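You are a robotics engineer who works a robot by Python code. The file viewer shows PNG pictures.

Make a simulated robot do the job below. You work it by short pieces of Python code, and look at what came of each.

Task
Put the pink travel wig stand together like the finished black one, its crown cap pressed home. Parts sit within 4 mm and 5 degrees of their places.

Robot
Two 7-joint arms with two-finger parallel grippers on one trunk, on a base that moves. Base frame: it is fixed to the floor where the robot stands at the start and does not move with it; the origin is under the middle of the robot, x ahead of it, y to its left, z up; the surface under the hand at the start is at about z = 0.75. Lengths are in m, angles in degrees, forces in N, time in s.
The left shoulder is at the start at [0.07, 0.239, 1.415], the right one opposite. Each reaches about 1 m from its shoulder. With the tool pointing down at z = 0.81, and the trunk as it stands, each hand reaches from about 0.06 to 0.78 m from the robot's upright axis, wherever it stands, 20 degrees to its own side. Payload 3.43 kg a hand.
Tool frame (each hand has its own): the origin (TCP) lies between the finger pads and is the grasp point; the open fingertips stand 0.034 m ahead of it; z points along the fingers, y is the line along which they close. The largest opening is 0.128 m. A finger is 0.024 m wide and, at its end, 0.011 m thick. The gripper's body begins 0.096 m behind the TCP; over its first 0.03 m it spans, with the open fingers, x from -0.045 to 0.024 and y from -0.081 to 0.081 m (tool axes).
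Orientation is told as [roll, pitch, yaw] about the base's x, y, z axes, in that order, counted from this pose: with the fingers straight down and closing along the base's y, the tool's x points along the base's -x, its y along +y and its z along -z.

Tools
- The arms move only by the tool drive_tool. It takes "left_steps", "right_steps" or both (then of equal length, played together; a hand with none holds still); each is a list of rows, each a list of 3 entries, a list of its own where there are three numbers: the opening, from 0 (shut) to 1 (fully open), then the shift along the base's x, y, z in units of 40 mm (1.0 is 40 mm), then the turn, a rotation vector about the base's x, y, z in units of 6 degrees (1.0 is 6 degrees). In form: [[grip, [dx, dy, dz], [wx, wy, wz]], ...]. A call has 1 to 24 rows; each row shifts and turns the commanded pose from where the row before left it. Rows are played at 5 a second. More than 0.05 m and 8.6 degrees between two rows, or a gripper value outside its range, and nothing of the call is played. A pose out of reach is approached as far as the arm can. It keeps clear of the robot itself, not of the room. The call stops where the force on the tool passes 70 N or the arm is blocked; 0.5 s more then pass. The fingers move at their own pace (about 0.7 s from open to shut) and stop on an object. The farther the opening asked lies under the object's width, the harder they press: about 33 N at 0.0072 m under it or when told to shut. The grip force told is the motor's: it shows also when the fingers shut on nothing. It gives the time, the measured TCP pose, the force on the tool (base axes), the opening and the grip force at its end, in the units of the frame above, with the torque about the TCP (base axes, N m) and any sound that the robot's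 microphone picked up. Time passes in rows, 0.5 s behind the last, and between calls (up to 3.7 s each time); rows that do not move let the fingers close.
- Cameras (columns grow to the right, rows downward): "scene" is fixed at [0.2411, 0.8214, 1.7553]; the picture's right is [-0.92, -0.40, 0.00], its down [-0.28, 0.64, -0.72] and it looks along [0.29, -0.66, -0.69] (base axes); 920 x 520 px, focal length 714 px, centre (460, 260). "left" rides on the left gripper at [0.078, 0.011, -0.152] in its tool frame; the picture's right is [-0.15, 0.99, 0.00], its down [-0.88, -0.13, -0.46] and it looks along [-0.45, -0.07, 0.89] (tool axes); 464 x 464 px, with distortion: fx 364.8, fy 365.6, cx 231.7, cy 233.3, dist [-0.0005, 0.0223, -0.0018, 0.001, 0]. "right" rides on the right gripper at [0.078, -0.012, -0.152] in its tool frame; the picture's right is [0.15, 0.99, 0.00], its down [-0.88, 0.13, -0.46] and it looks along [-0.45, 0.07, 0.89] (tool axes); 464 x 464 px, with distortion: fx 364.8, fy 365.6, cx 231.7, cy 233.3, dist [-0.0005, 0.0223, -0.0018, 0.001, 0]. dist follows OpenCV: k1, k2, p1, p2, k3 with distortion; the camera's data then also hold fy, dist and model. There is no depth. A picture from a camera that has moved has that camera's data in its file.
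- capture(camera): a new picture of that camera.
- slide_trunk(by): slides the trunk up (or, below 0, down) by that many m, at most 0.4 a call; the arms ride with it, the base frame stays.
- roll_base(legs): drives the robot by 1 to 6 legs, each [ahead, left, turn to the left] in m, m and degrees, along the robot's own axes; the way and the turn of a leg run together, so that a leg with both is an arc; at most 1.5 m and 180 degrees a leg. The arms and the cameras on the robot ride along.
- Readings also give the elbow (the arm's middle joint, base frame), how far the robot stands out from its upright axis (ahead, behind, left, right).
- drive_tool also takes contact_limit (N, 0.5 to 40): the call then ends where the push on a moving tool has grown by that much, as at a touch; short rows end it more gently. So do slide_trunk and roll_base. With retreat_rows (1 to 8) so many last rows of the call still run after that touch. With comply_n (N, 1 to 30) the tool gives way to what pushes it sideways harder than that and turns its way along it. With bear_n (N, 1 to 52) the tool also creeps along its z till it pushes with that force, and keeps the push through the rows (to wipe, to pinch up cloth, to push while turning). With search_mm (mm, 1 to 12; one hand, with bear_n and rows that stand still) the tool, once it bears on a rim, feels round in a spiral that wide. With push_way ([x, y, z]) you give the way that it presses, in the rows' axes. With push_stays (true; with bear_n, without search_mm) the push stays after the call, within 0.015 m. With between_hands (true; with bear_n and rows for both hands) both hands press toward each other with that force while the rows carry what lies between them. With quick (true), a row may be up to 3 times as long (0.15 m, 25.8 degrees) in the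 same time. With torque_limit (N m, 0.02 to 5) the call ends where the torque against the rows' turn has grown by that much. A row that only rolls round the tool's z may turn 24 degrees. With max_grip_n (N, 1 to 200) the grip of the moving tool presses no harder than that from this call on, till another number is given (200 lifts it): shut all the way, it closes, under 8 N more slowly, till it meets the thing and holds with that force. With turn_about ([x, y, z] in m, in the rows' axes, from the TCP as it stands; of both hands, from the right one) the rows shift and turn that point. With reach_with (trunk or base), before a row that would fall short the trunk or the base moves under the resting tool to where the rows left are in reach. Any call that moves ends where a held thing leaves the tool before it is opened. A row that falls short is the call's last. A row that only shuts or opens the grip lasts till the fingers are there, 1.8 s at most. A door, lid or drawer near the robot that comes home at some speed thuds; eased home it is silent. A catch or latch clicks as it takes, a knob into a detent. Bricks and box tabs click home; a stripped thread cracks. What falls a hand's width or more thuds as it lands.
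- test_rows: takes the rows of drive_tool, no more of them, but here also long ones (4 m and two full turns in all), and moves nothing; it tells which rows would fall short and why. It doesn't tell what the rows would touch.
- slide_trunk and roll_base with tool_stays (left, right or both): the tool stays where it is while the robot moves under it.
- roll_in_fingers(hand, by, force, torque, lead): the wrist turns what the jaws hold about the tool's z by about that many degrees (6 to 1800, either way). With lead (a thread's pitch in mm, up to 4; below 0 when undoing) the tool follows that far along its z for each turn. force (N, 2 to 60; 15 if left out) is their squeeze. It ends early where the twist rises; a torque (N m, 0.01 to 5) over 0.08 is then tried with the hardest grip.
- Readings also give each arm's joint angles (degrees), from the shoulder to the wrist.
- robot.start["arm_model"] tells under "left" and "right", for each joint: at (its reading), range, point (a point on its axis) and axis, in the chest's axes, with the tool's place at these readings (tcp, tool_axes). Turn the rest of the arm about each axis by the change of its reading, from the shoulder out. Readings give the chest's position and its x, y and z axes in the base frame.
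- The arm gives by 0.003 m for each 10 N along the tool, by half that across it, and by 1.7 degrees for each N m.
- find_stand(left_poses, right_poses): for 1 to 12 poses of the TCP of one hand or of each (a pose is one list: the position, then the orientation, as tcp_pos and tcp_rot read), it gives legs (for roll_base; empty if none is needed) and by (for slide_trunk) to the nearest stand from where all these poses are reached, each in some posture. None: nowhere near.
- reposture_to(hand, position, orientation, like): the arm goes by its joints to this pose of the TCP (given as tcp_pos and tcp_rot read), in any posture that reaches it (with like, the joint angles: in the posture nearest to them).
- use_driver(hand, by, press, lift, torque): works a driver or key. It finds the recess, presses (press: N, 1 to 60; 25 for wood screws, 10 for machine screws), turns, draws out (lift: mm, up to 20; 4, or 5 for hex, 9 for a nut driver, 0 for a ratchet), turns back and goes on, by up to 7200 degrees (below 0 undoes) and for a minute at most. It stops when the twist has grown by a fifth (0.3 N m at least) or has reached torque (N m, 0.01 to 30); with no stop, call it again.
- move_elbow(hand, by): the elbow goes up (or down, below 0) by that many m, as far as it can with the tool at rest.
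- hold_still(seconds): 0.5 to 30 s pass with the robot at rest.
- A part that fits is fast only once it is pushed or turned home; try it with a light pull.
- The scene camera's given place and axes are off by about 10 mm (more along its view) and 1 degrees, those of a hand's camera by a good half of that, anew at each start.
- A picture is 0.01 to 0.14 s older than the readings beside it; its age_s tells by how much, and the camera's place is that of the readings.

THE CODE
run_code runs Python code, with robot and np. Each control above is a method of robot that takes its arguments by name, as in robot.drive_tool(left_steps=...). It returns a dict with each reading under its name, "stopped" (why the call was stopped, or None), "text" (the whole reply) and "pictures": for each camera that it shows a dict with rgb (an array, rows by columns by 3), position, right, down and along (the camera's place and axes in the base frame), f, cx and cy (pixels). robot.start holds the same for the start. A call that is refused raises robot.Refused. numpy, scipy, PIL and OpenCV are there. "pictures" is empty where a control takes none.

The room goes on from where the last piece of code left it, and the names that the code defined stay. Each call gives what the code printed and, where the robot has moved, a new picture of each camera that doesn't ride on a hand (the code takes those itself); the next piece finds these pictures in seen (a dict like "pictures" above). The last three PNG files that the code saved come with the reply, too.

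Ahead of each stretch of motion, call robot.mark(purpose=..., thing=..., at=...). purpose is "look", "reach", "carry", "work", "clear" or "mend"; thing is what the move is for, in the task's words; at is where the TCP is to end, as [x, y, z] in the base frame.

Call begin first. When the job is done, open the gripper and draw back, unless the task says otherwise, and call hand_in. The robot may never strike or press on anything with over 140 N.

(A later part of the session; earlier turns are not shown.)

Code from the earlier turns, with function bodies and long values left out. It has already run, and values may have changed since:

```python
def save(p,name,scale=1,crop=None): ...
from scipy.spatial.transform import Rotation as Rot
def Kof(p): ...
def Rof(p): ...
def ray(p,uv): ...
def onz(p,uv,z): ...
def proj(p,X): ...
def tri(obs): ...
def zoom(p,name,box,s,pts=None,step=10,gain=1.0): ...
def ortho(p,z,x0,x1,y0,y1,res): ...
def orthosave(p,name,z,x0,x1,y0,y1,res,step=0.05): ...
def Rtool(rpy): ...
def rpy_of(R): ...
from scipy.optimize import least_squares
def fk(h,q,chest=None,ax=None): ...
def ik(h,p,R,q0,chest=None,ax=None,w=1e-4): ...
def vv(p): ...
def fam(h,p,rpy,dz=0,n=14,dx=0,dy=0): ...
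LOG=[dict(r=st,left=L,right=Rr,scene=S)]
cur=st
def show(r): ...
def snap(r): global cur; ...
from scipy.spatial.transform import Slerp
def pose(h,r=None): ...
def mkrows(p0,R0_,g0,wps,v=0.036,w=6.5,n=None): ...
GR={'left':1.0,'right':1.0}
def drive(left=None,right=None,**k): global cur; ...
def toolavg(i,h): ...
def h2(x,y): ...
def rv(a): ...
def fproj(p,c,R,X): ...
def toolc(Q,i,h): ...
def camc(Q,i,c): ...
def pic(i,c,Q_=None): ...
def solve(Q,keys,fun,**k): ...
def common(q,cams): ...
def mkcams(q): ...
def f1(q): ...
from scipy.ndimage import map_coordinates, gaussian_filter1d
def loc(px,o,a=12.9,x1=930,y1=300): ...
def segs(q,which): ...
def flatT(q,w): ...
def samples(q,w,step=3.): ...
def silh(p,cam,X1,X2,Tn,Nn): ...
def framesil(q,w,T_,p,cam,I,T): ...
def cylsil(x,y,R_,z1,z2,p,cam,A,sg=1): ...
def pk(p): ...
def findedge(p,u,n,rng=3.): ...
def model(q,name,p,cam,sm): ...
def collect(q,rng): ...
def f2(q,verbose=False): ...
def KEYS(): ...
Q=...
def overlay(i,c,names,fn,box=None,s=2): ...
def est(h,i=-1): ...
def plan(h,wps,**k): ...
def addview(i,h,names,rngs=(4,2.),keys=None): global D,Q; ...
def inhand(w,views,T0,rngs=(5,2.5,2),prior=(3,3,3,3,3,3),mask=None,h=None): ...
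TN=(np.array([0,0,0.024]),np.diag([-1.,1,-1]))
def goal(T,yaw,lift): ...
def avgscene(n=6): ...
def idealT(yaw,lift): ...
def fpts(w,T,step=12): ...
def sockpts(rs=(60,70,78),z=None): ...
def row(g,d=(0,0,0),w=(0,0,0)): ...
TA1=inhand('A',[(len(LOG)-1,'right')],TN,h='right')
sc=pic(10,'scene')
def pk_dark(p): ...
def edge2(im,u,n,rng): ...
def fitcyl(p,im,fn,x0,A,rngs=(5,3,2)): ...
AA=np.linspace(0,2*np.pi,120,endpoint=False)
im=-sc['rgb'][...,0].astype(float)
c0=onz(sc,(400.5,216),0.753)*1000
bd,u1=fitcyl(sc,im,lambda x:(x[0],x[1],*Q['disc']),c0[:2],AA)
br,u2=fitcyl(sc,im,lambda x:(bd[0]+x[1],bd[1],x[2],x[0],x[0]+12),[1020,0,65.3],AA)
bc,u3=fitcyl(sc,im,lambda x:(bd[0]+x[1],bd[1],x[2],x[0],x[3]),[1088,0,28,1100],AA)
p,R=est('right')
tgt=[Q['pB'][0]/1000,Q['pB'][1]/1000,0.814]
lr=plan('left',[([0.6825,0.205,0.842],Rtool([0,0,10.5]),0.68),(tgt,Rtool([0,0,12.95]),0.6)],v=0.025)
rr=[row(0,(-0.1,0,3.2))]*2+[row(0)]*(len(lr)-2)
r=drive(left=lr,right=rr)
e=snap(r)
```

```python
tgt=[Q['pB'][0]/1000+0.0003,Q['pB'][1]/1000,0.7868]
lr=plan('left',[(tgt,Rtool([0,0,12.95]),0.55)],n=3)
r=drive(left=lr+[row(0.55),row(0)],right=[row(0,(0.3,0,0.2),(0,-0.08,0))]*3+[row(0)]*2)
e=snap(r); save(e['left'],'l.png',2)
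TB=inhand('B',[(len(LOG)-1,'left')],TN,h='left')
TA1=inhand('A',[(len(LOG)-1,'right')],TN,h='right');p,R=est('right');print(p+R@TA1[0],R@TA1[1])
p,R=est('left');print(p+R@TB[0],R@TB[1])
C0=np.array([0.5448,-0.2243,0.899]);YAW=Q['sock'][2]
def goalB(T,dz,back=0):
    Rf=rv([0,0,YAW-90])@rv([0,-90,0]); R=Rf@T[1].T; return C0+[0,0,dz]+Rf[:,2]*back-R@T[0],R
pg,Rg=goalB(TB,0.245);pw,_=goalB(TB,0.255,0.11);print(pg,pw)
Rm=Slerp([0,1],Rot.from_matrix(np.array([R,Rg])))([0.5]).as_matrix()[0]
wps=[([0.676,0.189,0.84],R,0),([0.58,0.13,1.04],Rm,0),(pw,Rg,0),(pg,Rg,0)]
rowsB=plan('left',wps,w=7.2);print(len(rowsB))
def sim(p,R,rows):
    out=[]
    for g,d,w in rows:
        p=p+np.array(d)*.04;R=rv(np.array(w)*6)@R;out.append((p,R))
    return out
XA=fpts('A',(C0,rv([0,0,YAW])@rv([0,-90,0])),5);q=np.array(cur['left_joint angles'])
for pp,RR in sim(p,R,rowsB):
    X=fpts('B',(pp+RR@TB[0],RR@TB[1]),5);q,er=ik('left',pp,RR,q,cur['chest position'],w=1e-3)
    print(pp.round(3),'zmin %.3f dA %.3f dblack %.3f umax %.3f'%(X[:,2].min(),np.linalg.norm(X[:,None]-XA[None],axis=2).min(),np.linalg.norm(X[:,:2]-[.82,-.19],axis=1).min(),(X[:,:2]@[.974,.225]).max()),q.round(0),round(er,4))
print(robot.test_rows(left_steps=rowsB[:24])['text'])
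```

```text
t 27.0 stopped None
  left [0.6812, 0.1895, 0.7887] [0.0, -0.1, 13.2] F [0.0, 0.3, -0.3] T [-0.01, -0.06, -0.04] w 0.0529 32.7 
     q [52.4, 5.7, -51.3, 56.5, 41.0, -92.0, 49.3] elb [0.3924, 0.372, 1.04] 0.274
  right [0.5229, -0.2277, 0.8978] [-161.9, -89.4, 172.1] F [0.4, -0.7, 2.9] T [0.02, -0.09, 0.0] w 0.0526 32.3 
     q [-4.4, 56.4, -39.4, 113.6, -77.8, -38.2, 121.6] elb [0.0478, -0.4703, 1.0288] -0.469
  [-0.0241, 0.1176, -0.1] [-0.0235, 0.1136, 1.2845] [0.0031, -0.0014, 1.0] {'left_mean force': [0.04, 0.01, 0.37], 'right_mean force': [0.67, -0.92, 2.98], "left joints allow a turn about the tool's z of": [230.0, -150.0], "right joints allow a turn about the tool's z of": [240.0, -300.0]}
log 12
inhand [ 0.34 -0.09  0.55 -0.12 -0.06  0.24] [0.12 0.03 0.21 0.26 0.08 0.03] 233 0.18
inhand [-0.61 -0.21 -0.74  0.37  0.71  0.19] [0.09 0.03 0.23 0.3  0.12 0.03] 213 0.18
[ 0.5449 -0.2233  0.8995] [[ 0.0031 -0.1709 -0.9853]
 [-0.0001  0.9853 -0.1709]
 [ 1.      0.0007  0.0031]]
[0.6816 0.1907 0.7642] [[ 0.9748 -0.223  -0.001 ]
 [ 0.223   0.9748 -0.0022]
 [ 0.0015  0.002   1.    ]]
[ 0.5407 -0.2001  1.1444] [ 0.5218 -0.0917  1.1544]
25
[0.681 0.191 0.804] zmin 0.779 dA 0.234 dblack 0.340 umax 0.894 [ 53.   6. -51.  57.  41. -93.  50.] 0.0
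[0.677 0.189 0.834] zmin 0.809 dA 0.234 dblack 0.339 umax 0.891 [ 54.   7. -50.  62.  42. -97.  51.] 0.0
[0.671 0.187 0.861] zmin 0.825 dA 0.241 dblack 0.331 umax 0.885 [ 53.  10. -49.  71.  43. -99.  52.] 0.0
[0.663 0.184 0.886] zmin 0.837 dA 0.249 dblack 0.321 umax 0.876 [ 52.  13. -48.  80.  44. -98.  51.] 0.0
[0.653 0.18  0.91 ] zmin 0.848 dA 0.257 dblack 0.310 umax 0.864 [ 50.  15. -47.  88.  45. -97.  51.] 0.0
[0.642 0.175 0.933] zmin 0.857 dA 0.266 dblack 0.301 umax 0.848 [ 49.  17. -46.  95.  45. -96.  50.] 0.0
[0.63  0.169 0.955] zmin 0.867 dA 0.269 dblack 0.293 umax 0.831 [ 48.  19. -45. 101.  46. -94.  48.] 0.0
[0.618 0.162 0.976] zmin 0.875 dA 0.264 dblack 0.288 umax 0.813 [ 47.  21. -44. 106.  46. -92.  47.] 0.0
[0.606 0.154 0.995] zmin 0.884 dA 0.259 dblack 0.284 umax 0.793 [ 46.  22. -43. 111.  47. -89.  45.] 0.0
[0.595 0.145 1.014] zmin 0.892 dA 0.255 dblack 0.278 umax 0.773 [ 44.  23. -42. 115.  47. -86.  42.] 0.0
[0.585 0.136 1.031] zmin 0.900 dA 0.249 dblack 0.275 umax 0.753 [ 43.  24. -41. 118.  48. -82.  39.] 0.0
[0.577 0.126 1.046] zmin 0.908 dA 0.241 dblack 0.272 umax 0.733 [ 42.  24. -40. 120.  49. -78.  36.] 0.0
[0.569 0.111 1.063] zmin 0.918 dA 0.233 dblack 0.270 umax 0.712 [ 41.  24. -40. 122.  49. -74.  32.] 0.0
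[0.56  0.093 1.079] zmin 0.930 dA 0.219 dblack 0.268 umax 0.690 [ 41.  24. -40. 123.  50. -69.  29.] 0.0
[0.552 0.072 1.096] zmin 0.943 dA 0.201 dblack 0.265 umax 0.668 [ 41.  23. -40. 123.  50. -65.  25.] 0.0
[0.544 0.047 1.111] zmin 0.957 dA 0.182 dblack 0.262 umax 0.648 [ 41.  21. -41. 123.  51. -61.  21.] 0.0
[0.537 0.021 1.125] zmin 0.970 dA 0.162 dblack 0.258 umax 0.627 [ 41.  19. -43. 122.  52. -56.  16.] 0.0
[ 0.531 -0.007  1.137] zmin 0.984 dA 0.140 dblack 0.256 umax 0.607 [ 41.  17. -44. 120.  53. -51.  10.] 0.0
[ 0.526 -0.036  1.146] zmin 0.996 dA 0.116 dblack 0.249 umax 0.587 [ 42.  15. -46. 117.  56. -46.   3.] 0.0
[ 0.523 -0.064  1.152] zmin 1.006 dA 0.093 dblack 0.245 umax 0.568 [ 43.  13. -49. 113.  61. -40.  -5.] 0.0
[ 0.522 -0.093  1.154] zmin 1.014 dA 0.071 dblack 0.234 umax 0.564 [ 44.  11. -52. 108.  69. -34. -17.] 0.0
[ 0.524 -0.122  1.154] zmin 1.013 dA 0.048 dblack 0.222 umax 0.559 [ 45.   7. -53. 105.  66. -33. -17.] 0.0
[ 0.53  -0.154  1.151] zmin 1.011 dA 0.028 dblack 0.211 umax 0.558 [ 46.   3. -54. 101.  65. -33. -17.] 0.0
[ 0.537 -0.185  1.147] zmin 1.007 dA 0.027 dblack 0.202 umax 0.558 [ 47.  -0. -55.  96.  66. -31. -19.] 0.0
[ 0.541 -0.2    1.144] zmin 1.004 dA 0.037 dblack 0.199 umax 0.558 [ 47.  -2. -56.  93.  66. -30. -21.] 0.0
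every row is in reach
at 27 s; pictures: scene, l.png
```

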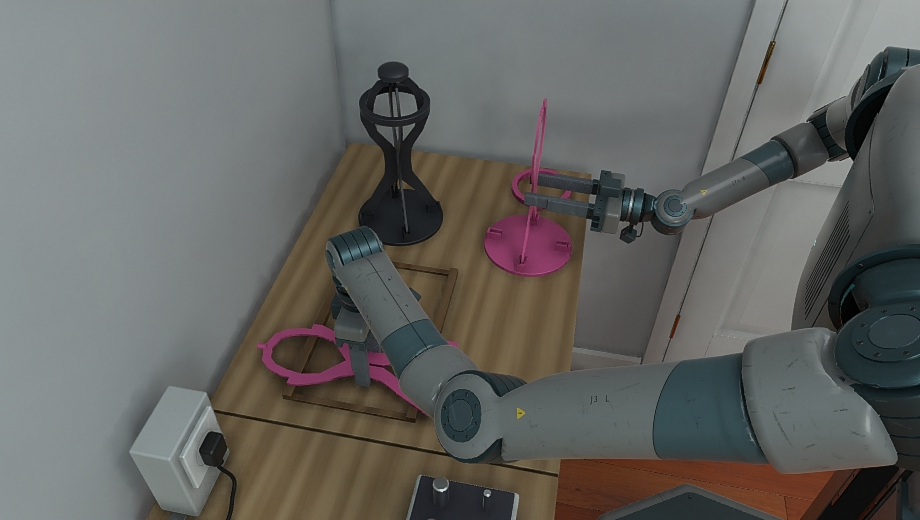

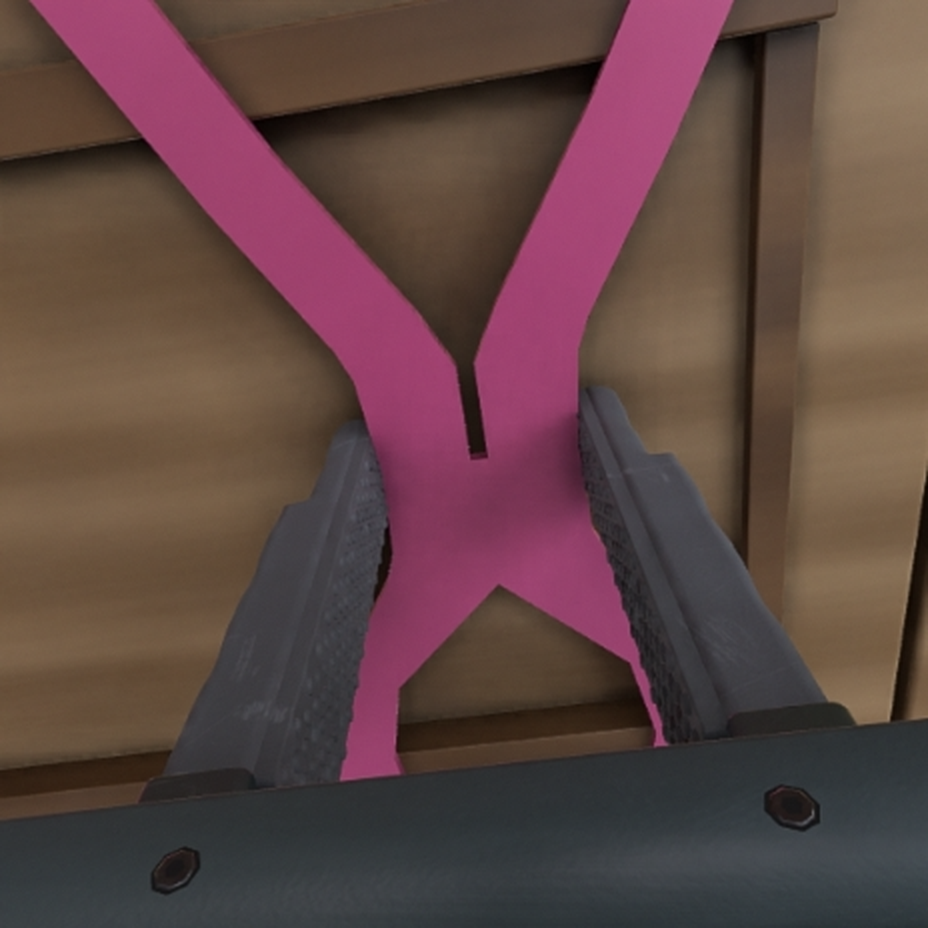

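```python
pg,Rg=goalB(TB,0.232)
wps[-1]=(pg,Rg,0)
rowsB=plan('left',wps,w=7.2,n=24)
print(max(np.linalg.norm(a[2]) for a in rowsB)*6,max(np.linalg.norm(a[1]) for a in rowsB)*40)
robot.mark(purpose='carry',thing='pink frame with the peg',at=goalB(TB,0)[0].tolist())
r=drive(left=rowsB)
def both(r):
    global TA1,TB1,WA,WB,e
    e=snap(r);i=len(LOG)-1
    TB1=inhand('B',[(i,'left')],TB,h='left',rngs=(3,2));p,R=est('left');WB=(p+R@TB1[0],R@TB1[1])
    Ry=rv([0,0,YAW])
    print('B off',(Ry.T@(WB[0]-C0)*1000).round(1),'rot',np.degrees(Rot.from_matrix(Ry.T@WB[1]@(rv([0,0,-90])@rv([0,-90,0])).T).as_rotvec()).round(2))
    if GR['right']==0:
        TA1=inhand('A',[(i,'right')],TN,h='right',rngs=(3,2));p,R=est('right');WA=(p+R@TA1[0],R@TA1[1])
        print('A off',(Ry.T@(WA[0]-C0)*1000).round(1),'rot',np.degrees(Rot.from_matrix(Ry.T@WA[1]@rv([0,-90,0]).T).as_rotvec()).round(2))
    save(e['left'],'l.png',2);save(e['right'],'r.png',2)
both(r)
```

```text
6.800966473682008 33.90340242902062
t 32.5 stopped None
  left [0.5407, -0.2033, 1.1306] [111.4, -89.8, 168.7] F [-0.6, 0.4, 0.2] T [0.05, 0.01, 0.01] w 0.0529 32.4 
     q [48.4, -0.7, -59.7, 92.8, 65.5, -25.9, -18.9] elb [0.3733, 0.3226, 1.0119] 0.23
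  right [0.5227, -0.2275, 0.8978] [-163.8, -89.5, 173.9] F [1.0, -1.6, 3.7] T [0.04, -0.09, -0.04] w 0.0526 32.7 
     q [-4.4, 56.3, -39.4, 113.6, -77.6, -38.2, 121.4] elb [0.0491, -0.4704, 1.0289] -0.469
  [-0.0241, 0.1176, -0.1] [-0.0234, 0.1127, 1.2848] [0.0027, -0.0019, 1.0] {"left joints allow a turn about the tool's z of": [350.0, -90.0]}
log 13
inhand [-0.46 -0.06  0.77  0.38  0.13 -0.03] [0.11 0.03 0.2  0.2  0.08 0.02] 232 0.13
B off [ -0.2  -3.5 232.4] rot [-0.   -0.38 -0.08]
inhand [-0.62 -0.22 -0.75  0.36  0.72  0.18] [0.1  0.03 0.23 0.29 0.12 0.03] 210 0.17
A off [0.2 1.1 0.4] rot [ 0.06  0.23 -0.09]
at 33 s; pictures: scene, l.png, r.png
```

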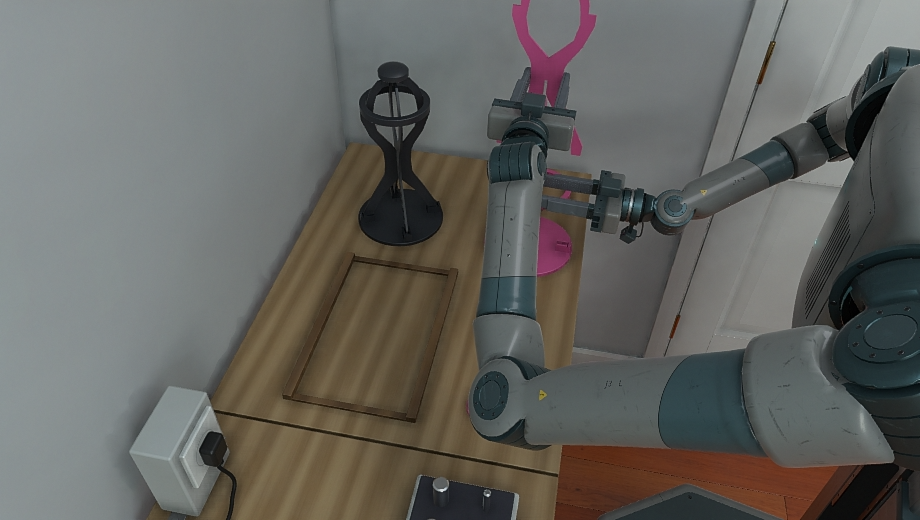

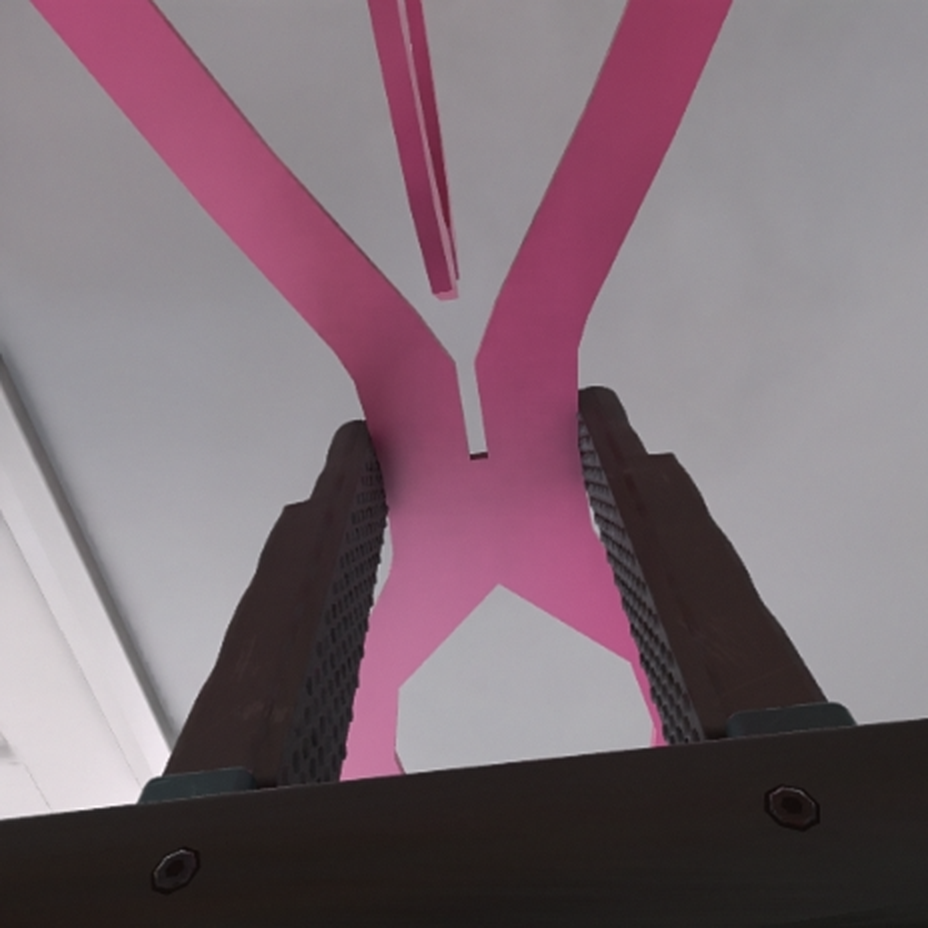

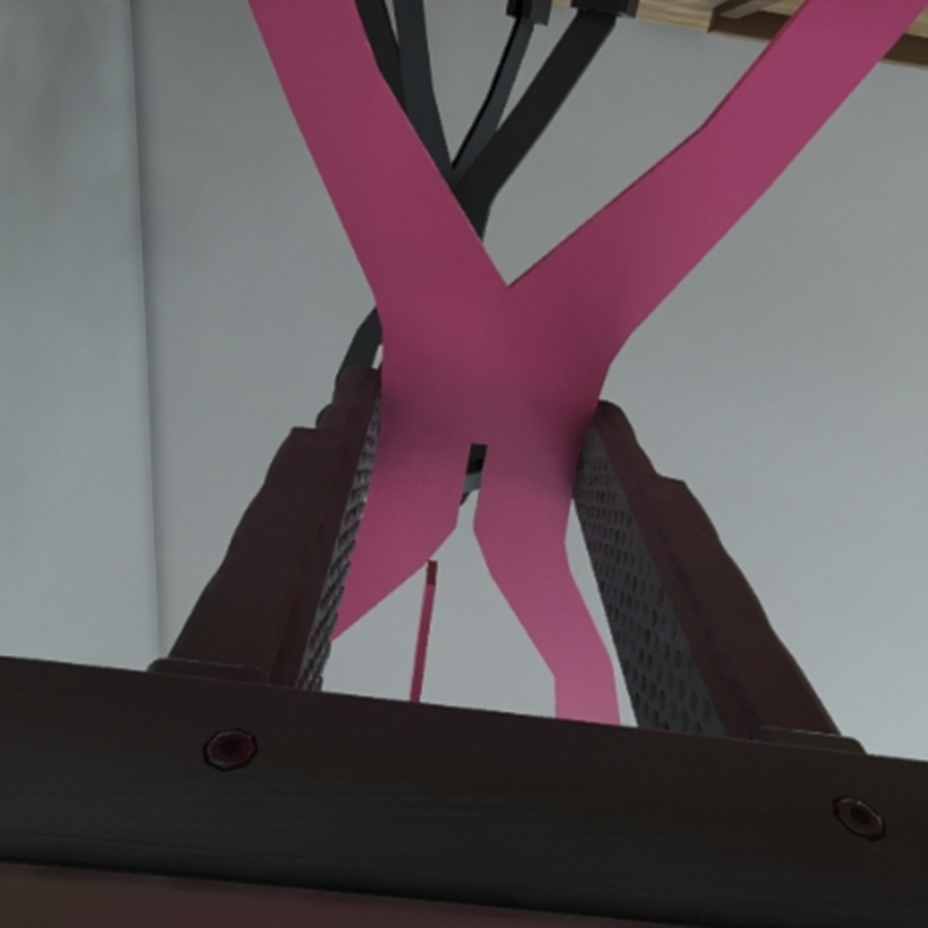

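```python
def fitworld(w,T0,views,dofs,rngs=(8,4,2),keep=None,prior=None):
    Ry=rv([0,0,YAW]);x=np.zeros(len(dofs));pr=np.array(prior or [5,5,5,.4,.4,.4])[dofs]
    def Tw(x):
        d=np.zeros(6);d[dofs]=x;return T0[0]+Ry@d[:3]/1000,rv(Ry@d[3:])@T0[1]
    for rng in rngs:
        DD=[]
        for i,c in views:
            sm=samples(Q,w,2.5);cam=camc(Q,i,c);u,n=framesil(Q,w,Tw(x),LOG[i][c],cam,*sm);E,ok=findedge(LOG[i][c],u,n,rng)
            if keep:
                a,b=segs(Q,w);X=a[sm[0]]+(b-a)[sm[0]]*sm[1][:,None];ok&=keep(X,u)
            DD.append((i,c,cam,tuple(a[ok] for a in sm),E[ok]))
        def f(x):
            res=[x/pr]
            for i,c,cam,sm,E in DD:
                u,n=framesil(Q,w,Tw(x),LOG[i][c],cam,*sm);res.append(np.sum((E-u)*n,1)/.4)
            return np.concatenate(res)
        s=least_squares(f,x,loss='cauchy');x=s.x
    print('fit',w,dofs,x.round(2),len(s.fun),(np.median(abs(s.fun))*.4).round(2));return Tw(x)
def rel(W,w):
    Ry=rv([0,0,YAW]);N=rv([0,-90,0]) if w=='A' else rv([0,0,-90])@rv([0,-90,0])
    print(w,'off',(Ry.T@(W[0]-C0)*1000).round(1),'rot',np.degrees(Rot.from_matrix(Ry.T@W[1]@N.T).as_rotvec()).round(2))
i=13;p,R=est('right');WA=(p+R@TA1[0],R@TA1[1])
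WA2=fitworld('A',WA,[(i,'left')],[0,4,5]);rel(WA2,'A')
WB2=fitworld('B',WB,[(i,'right')],[1],keep=lambda X,u:(u[:,1]>283)&(u[:,0]>200)&(u[:,0]<225));rel(WB2,'B')
WB3=fitworld('B',WB,[(i,'scene')],[0,1,4],rngs=(3,2));rel(WB3,'B')
zoom(LOG[i]['left'],'a.png',(150,0,290,240),4,proj(pic(i,'left'),fpts('A',WA2,6)))
zoom(LOG[i]['right'],'b.png',(150,200,330,370),5,proj(pic(i,'right'),fpts('B',WB2,6)))
```

```text
fit A [0, 4, 5] [-1.14 -0.07  0.71] 39 0.08
A off [-0.9  1.1  0.4] rot [0.05 0.15 0.62]
fit B [1] [2.41] 42 0.22
B off [ -0.2  -1.1 232.4] rot [-0.   -0.38 -0.08]
fit B [0, 1, 4] [0.8  7.29 0.16] 222 0.13
B off [  0.6   3.8 232.4] rot [-0.   -0.23 -0.08]
at 33 s; pictures: a.png, b.png
```

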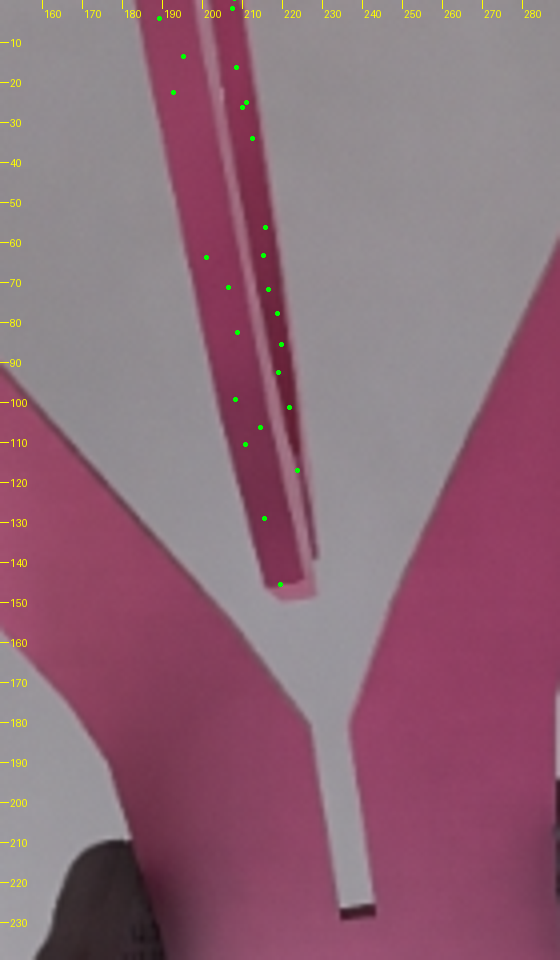

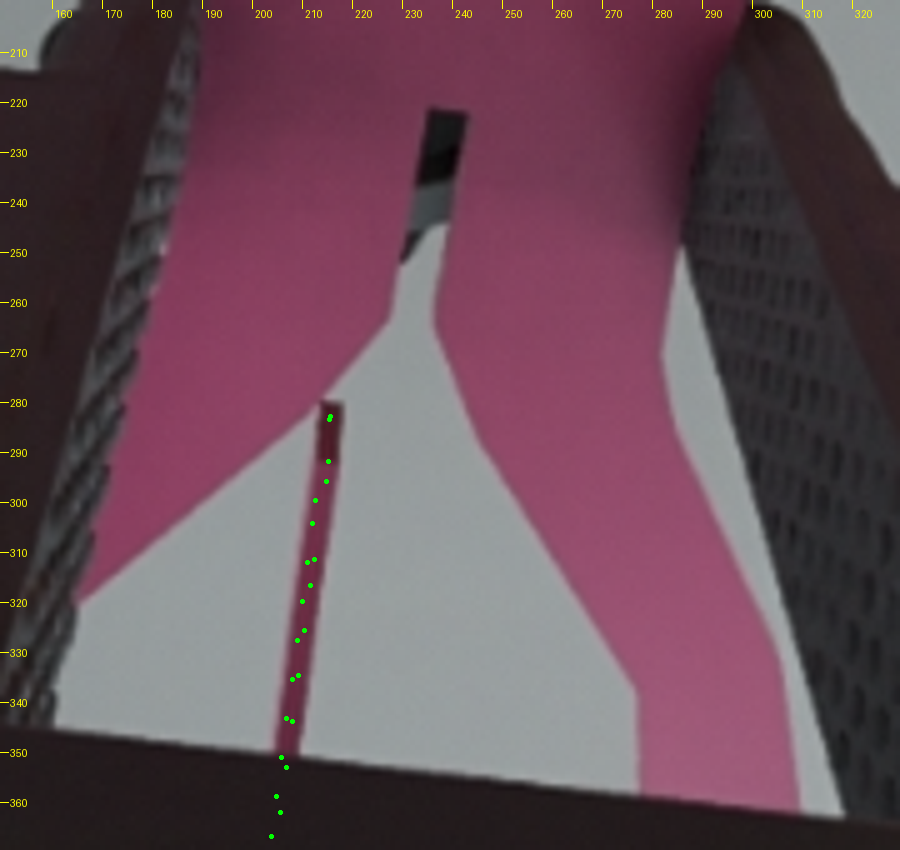

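```python
Ry=rv([0,0,YAW])
def rowy(g,d=(0,0,0),w=(0,0,0)): return row(g,Ry@np.array(d,float),Ry@np.array(w,float))
lr=[rowy(0,(-0.2,1.2,-6),(0,0.2,0.1)),rowy(0,(-0.1,1.0,-10),(0,0.18,0.1))]+[rowy(0,(0,0,-13))]*2+[rowy(0,(0,0,-18))]*6+[rowy(0,(0,0,-12)),rowy(0,(0,0,-7))]
both(drive(left=lr))
i=len(LOG)-1;p,R=est('right');WA=(p+R@TA1[0],R@TA1[1])
zoom(LOG[i]['left'],'l.png',(130,0,330,300),4,proj(pic(i,'left'),fpts('A',WA,6)))
zoom(LOG[i]['right'],'r.png',(150,0,330,370),3,proj(pic(i,'right'),fpts('B',WB,6)))
```

```text
t 35.3 stopped None
  left [0.5358, -0.2016, 0.9611] [-111.7, -89.6, 32.0] F [0.3, 0.3, 0.6] T [0.06, 0.0, 0.0] w 0.0529 33.2 
     q [35.1, -2.2, -58.9, 77.1, 100.5, -22.8, -70.1] elb [0.301, 0.3116, 0.9447] 0.236
  right [0.5227, -0.2275, 0.8978] [-164.8, -89.5, 175.0] F [-0.5, -0.6, 2.8] T [0.03, -0.13, -0.03] w 0.0526 33.6 
     q [-4.4, 56.3, -39.4, 113.6, -77.6, -38.1, 121.4] elb [0.0491, -0.4704, 1.0289] -0.469
  [-0.0241, 0.1176, -0.1] [-0.0237, 0.1126, 1.2848] [0.0025, -0.0019, 1.0] {"left joints allow a turn about the tool's z of": [100.0, -280.0]}
log 14
inhand [-0.55 -0.04  1.    0.31  0.08 -0.03] [0.14 0.03 0.23 0.2  0.08 0.03] 182 0.17
B off [-4.2 -1.6 63.2] rot [-0.12  0.14  0.21]
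inhand [-0.54 -0.22 -0.83  0.79  0.94  0.21] [0.1  0.04 0.24 0.34 0.12 0.03] 169 0.21
A off [0.1 1.2 0.3] rot [ 0.09  0.44 -0.47]
at 35 s; pictures: scene, l.png, r.png
```

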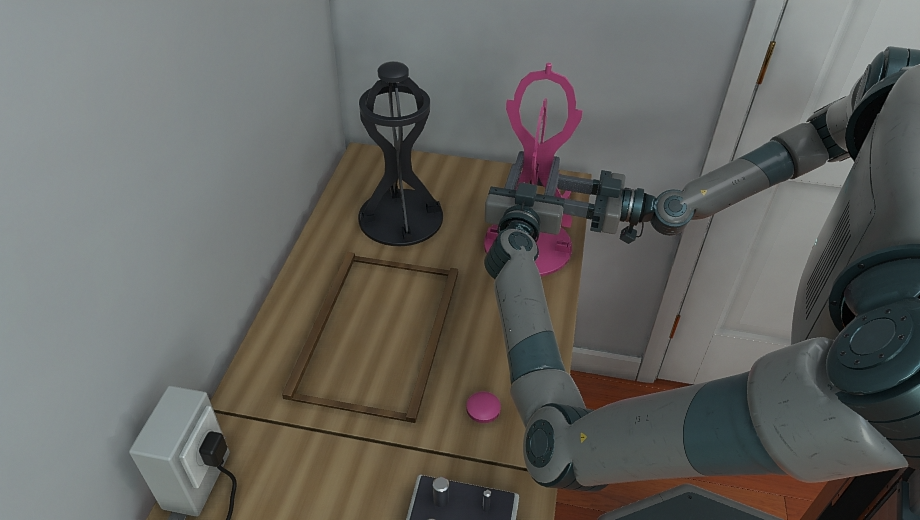

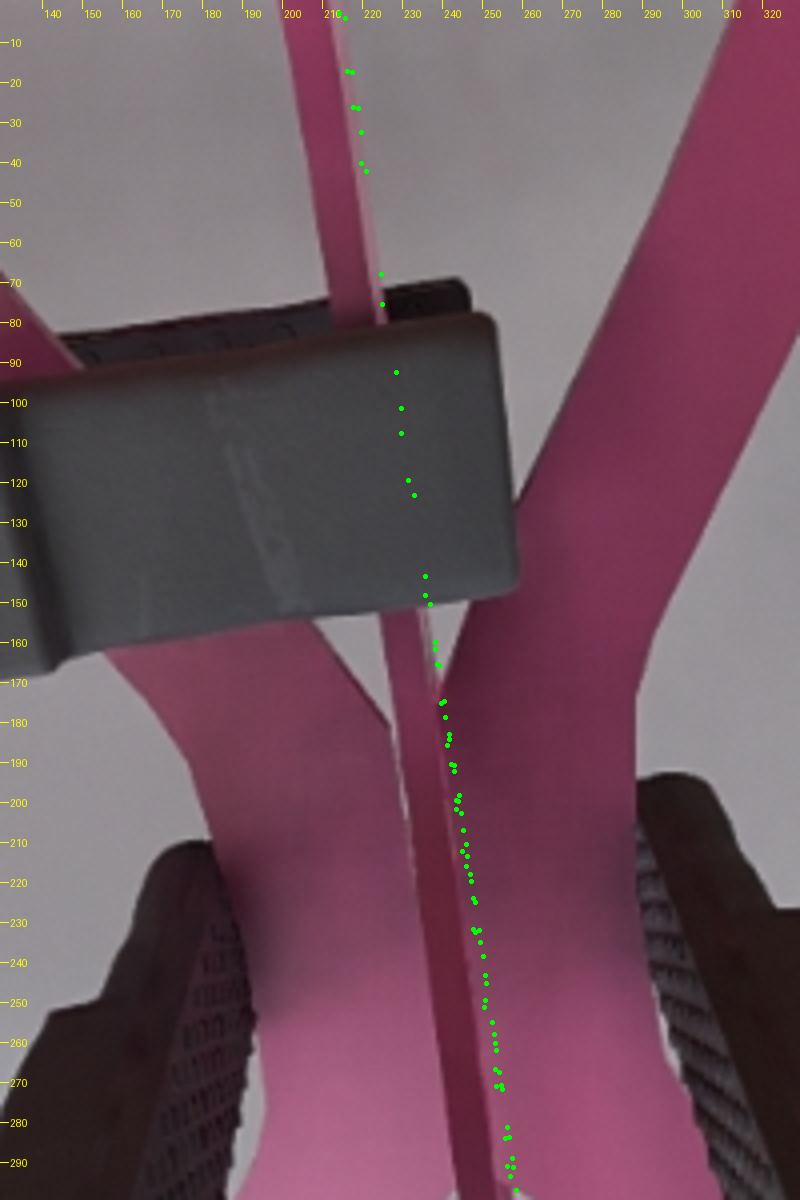

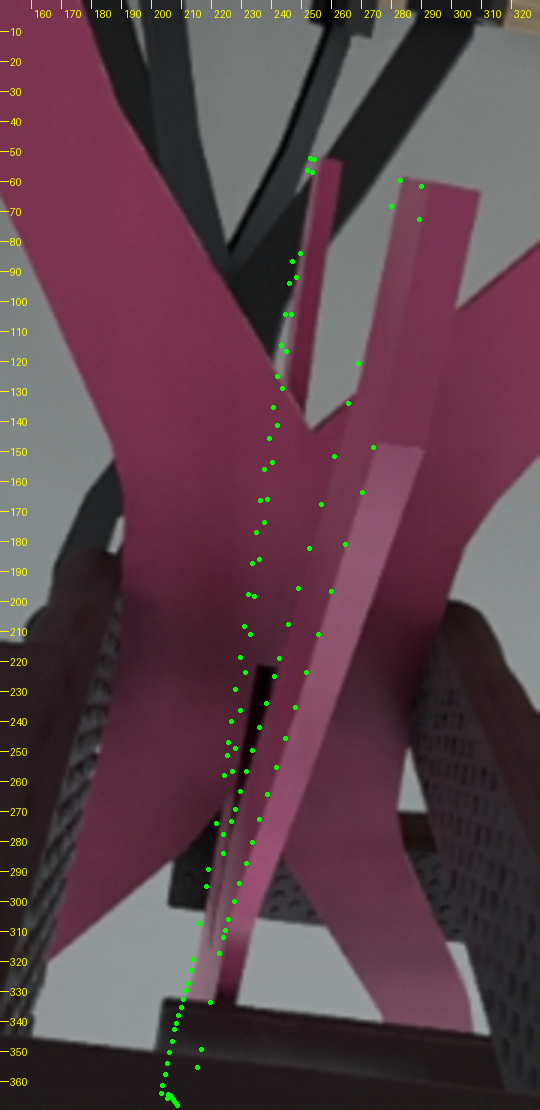

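```python
lr=[rowy(0,(0.7,-0.1,-3.5),(0,-0.05,-0.15))]*2+[rowy(0,(0,0,-2.5))]*8
both(drive(left=lr,contact_limit=6))
i=len(LOG)-1;p,R=est('right');WA=(p+R@TA1[0],R@TA1[1])
zoom(LOG[i]['left'],'l.png',(130,0,330,380),3,proj(pic(i,'left'),fpts('A',WA,6)),gain=1.4)
zoom(LOG[i]['right'],'r.png',(150,0,350,370),3,proj(pic(i,'right'),fpts('B',WB,6)),gain=1.4)
zoom(LOG[i]['scene'],'s.png',(470,60,620,290),5,gain=1.5)
```

```text
t 37.7 stopped None
  left [0.5406, -0.2002, 0.9348] [-92.1, -89.6, 11.8] F [-0.9, -0.3, 0.1] T [-0.02, -0.01, -0.01] w 0.0529 33.1 
     q [32.4, -4.4, -54.8, 72.3, 104.3, -27.4, -79.0] elb [0.2847, 0.298, 0.9364] 0.226
  right [0.5227, -0.2275, 0.8978] [-164.5, -89.5, 174.9] F [0.4, -0.8, 4.2] T [0.06, -0.05, -0.02] w 0.0526 32.5 
     q [-4.3, 56.3, -39.4, 113.6, -77.6, -38.1, 121.4] elb [0.0491, -0.4704, 1.0289] -0.469
  [-0.0241, 0.1176, -0.1] [-0.0237, 0.1126, 1.2848] [0.0025, -0.002, 1.0] {"left joints allow a turn about the tool's z of": [90.0, -290.0]}
log 15
inhand [-0.37 -0.04  0.69  0.41  0.11 -0.05] [0.14 0.03 0.24 0.2  0.08 0.02] 189 0.18
B off [-0.4 -0.9 35.5] rot [-0.01  0.15 -0.42]
inhand [-0.49 -0.04 -0.5   0.88  1.31  0.08] [0.11 0.08 0.27 0.41 0.23 0.04] 136 0.23
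A off [0.4 1.5 0.3] rot [-0.04  0.82 -0.47]
at 38 s; pictures: scene, l.png, r.png, s.png
```

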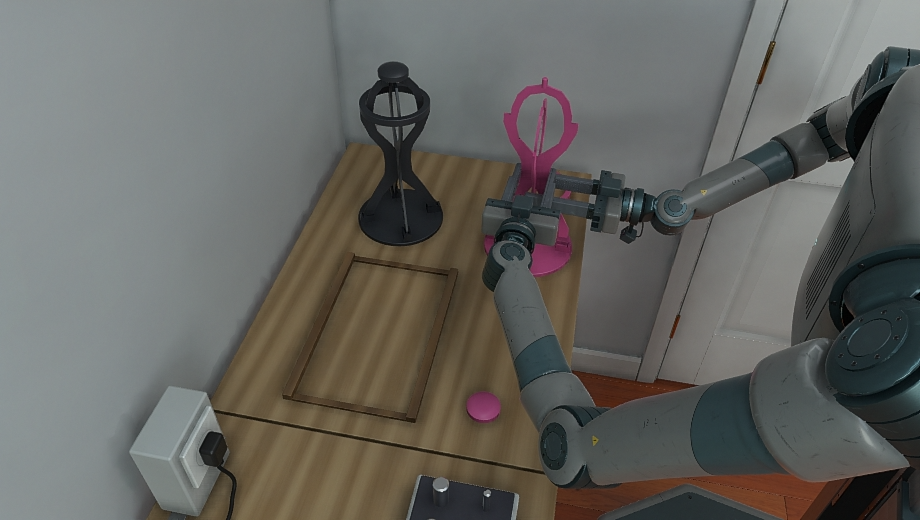

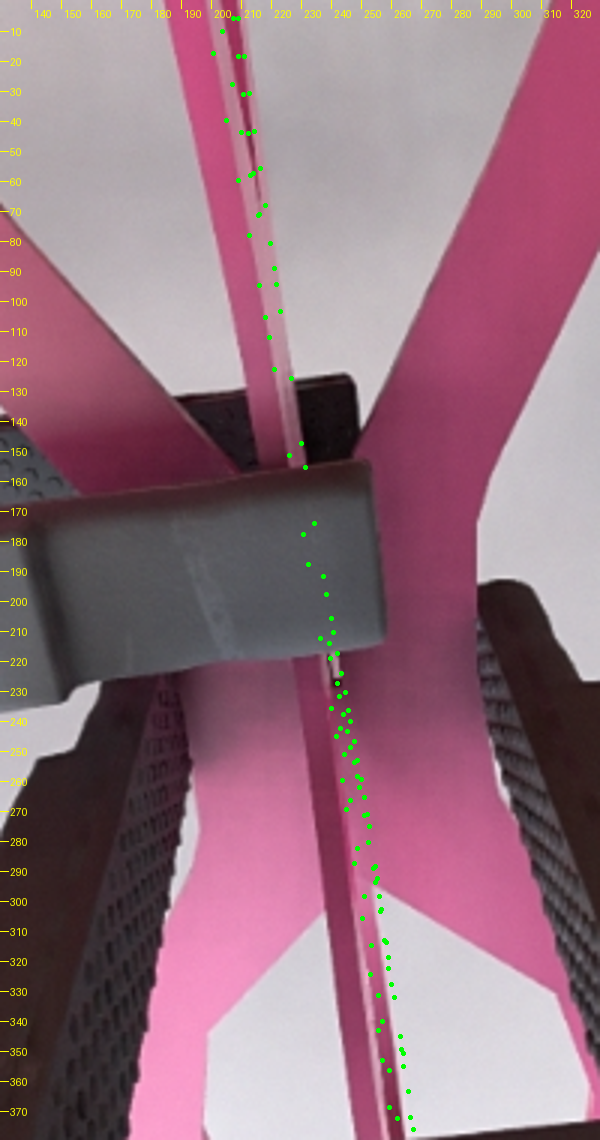

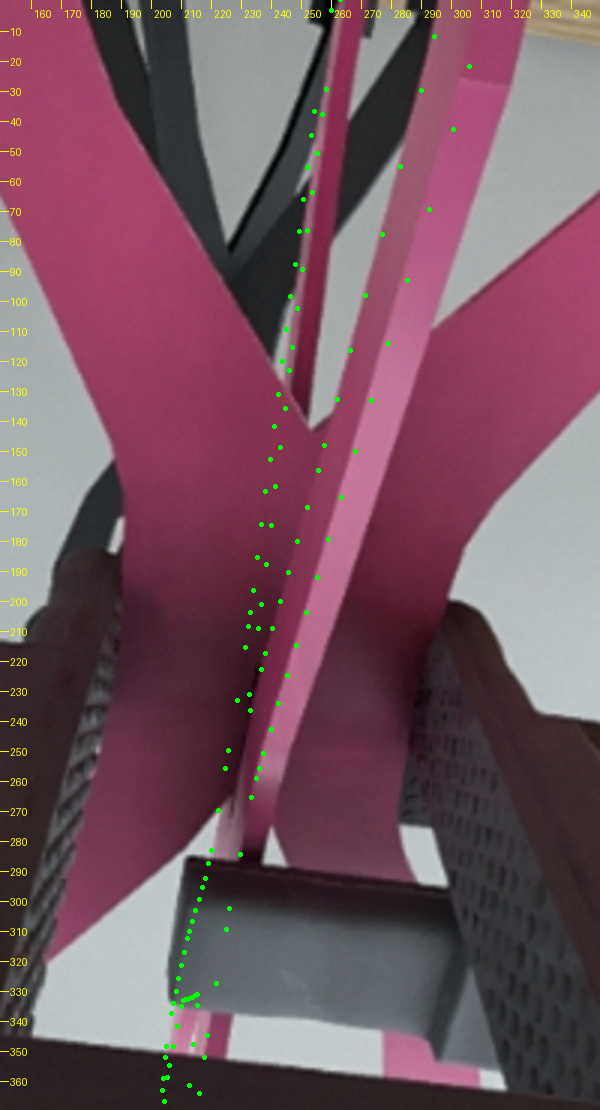

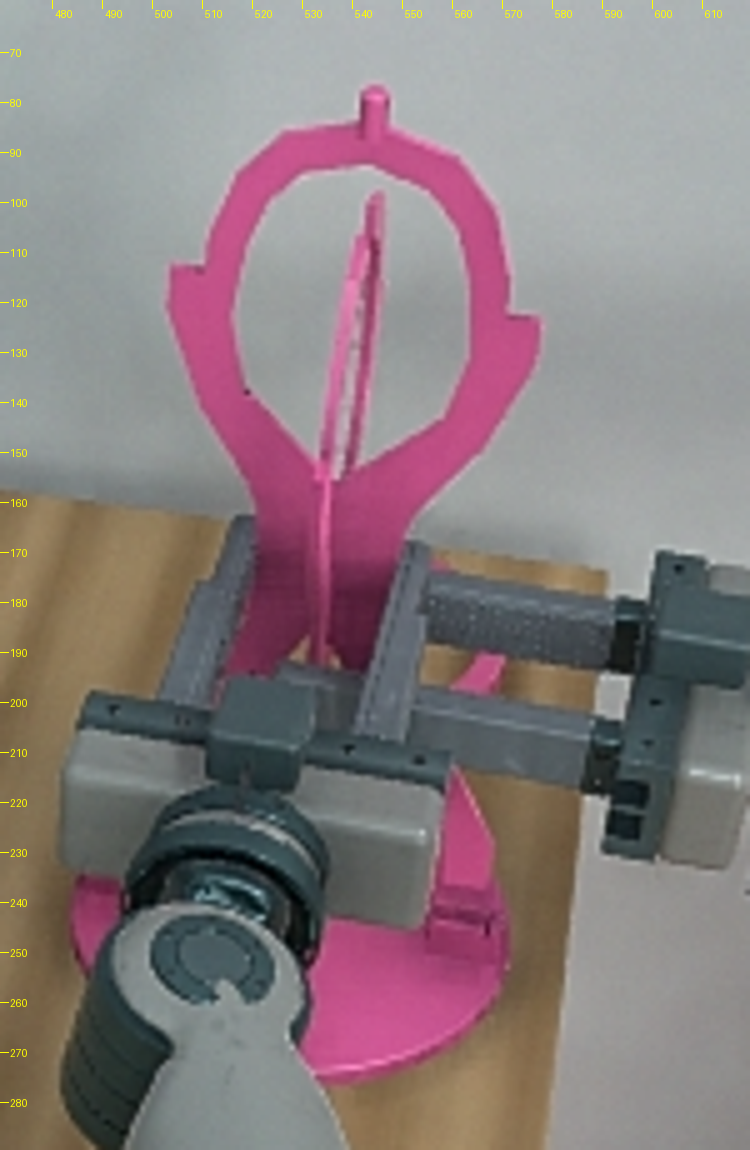

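```python
robot.mark(purpose='clear',thing='open-topped pink frame',at=[0.404,-0.248,0.898])
rr=[rowy(0.62)]+[rowy(0.62,(-d,0,0)) for d in(12,26,32,32,18)]
both(drive(right=rr))
i=len(LOG)-1
WA=(C0,Ry@rv([0,-90,0]))
zoom(LOG[i]['right'],'r.png',(110,0,400,380),3,proj(pic(i,'right'),np.vstack([fpts('B',WB,9),fpts('A',WA,9),sockpts()])),gain=1.4)
```

```text
t 39.7 stopped None
  left [0.5423, -0.1991, 0.9338] [-89.7, -89.6, 9.5] F [0.1, -0.4, 0.5] T [0.01, 0.01, 0.01] w 0.0529 32.7 
     q [32.5, -4.3, -54.9, 72.3, 104.3, -27.3, -78.9] elb [0.2837, 0.2957, 0.9359] 0.224
  right [0.4032, -0.2495, 0.897] [-171.6, -89.6, -178.2] F [0.3, 0.0, -0.8] T [0.03, 0.0, 0.04] w 0.0796 0.0 
     q [-21.7, 65.2, -39.8, 121.2, -89.6, -51.8, 130.1] elb [-0.0069, -0.503, 1.0931] -0.489
  [-0.0241, 0.1176, -0.0] [-0.0249, 0.1128, 1.2838] [0.0024, -0.0022, 1.0] {"right joints allow a turn about the tool's z of": [40.0, -300.0]}
log 16
inhand [-0.53 -0.06  0.91  0.35  0.09 -0.06] [0.13 0.03 0.22 0.2  0.08 0.03] 214 0.19
B off [ 0.8 -0.7 35.1] rot [-0.01  0.17 -0.3 ]
at 40 s; pictures: scene, l.png, r.png
```

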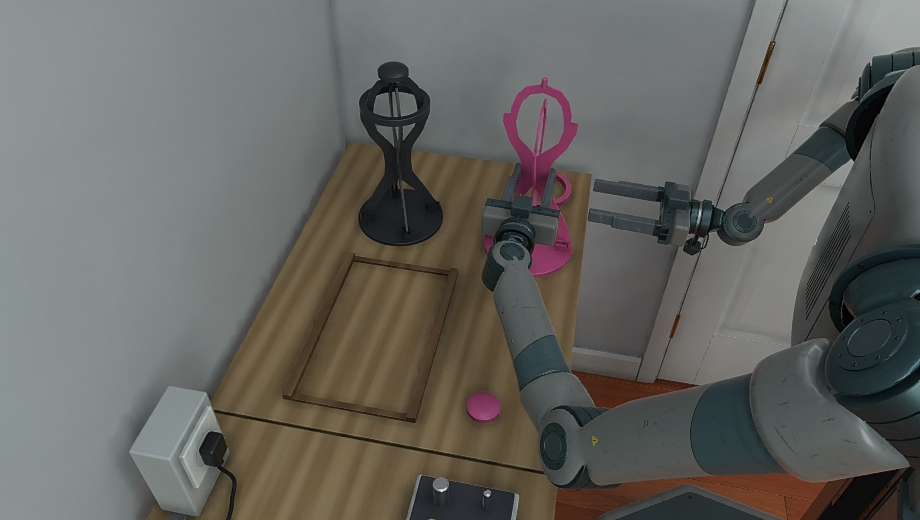

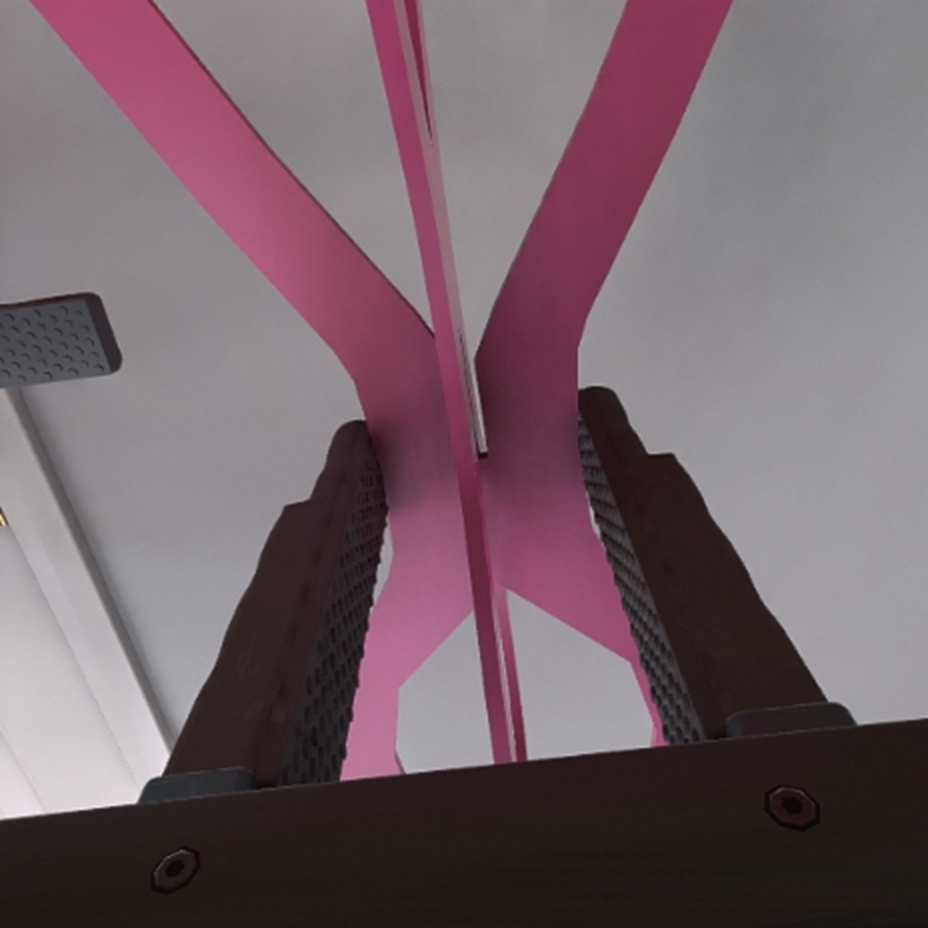

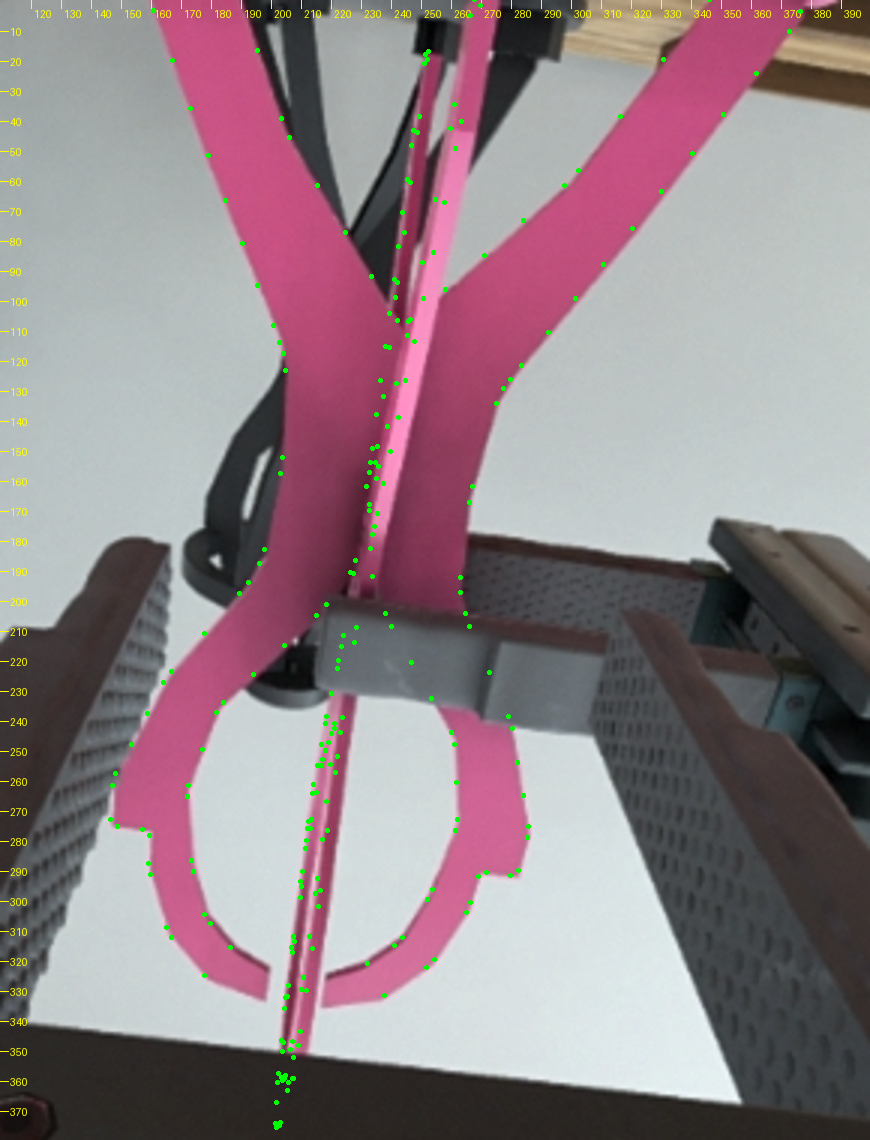

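```python
robot.mark(purpose='work',thing='pink frame with the peg',at=goalB(TB,0)[0].tolist())
lr=[rowy(0,(0,0,-4))]*4+[rowy(0,(0,0,-2))]*9+[rowy(0,(0,0,-1.5))]*6
both(drive(left=lr,contact_limit=10))
i=len(LOG)-1
zoom(LOG[i]['right'],'r.png',(110,0,400,380),3,gain=1.2)
zoom(LOG[i]['scene'],'s.png',(470,60,620,290),5,gain=1.5)
```

```text
t 44.0 stopped stopped in row 19 (left hand): the force on the tool changed by as much as was asked; the commanded pose now lies on the row's line, as far along as the tool got
  left [0.539, -0.2004, 0.8988] [-110.7, -89.9, 30.5] F [0.1, 0.1, 1.3] T [0.01, -0.02, -0.01] w 0.0529 32.9 
     q [29.9, -6.5, -51.7, 66.4, 108.8, -30.8, -89.3] elb [0.2686, 0.2829, 0.9269] 0.215
  right [0.4032, -0.2498, 0.897] [-172.7, -89.5, -177.0] F [-1.0, 0.2, -0.4] T [0.0, -0.01, -0.01] w 0.0796 0.0 
     q [-21.6, 65.1, -39.8, 121.0, -89.7, -51.8, 130.2] elb [-0.0083, -0.5028, 1.0881] -0.488
  [-0.0241, 0.1176, -0.1] [-0.0243, 0.1129, 1.2844] [0.0021, -0.0021, 1.0] {"left joints allow a turn about the tool's z of": [80.0, -290.0], 'stopped in row 19 (left hand)': "the force on the tool changed by as much as was asked; the commanded pose now lies on the row's line, as far along as the tool got"}
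log 17
inhand [-0.4  -0.07  0.81  0.27  0.08 -0.07] [0.12 0.03 0.22 0.2  0.08 0.02] 214 0.17
B off [-0.8 -0.7  0.6] rot [-0.02 -0.05 -0.23]
at 44 s; pictures: scene, l.png, r.png, s.png
```

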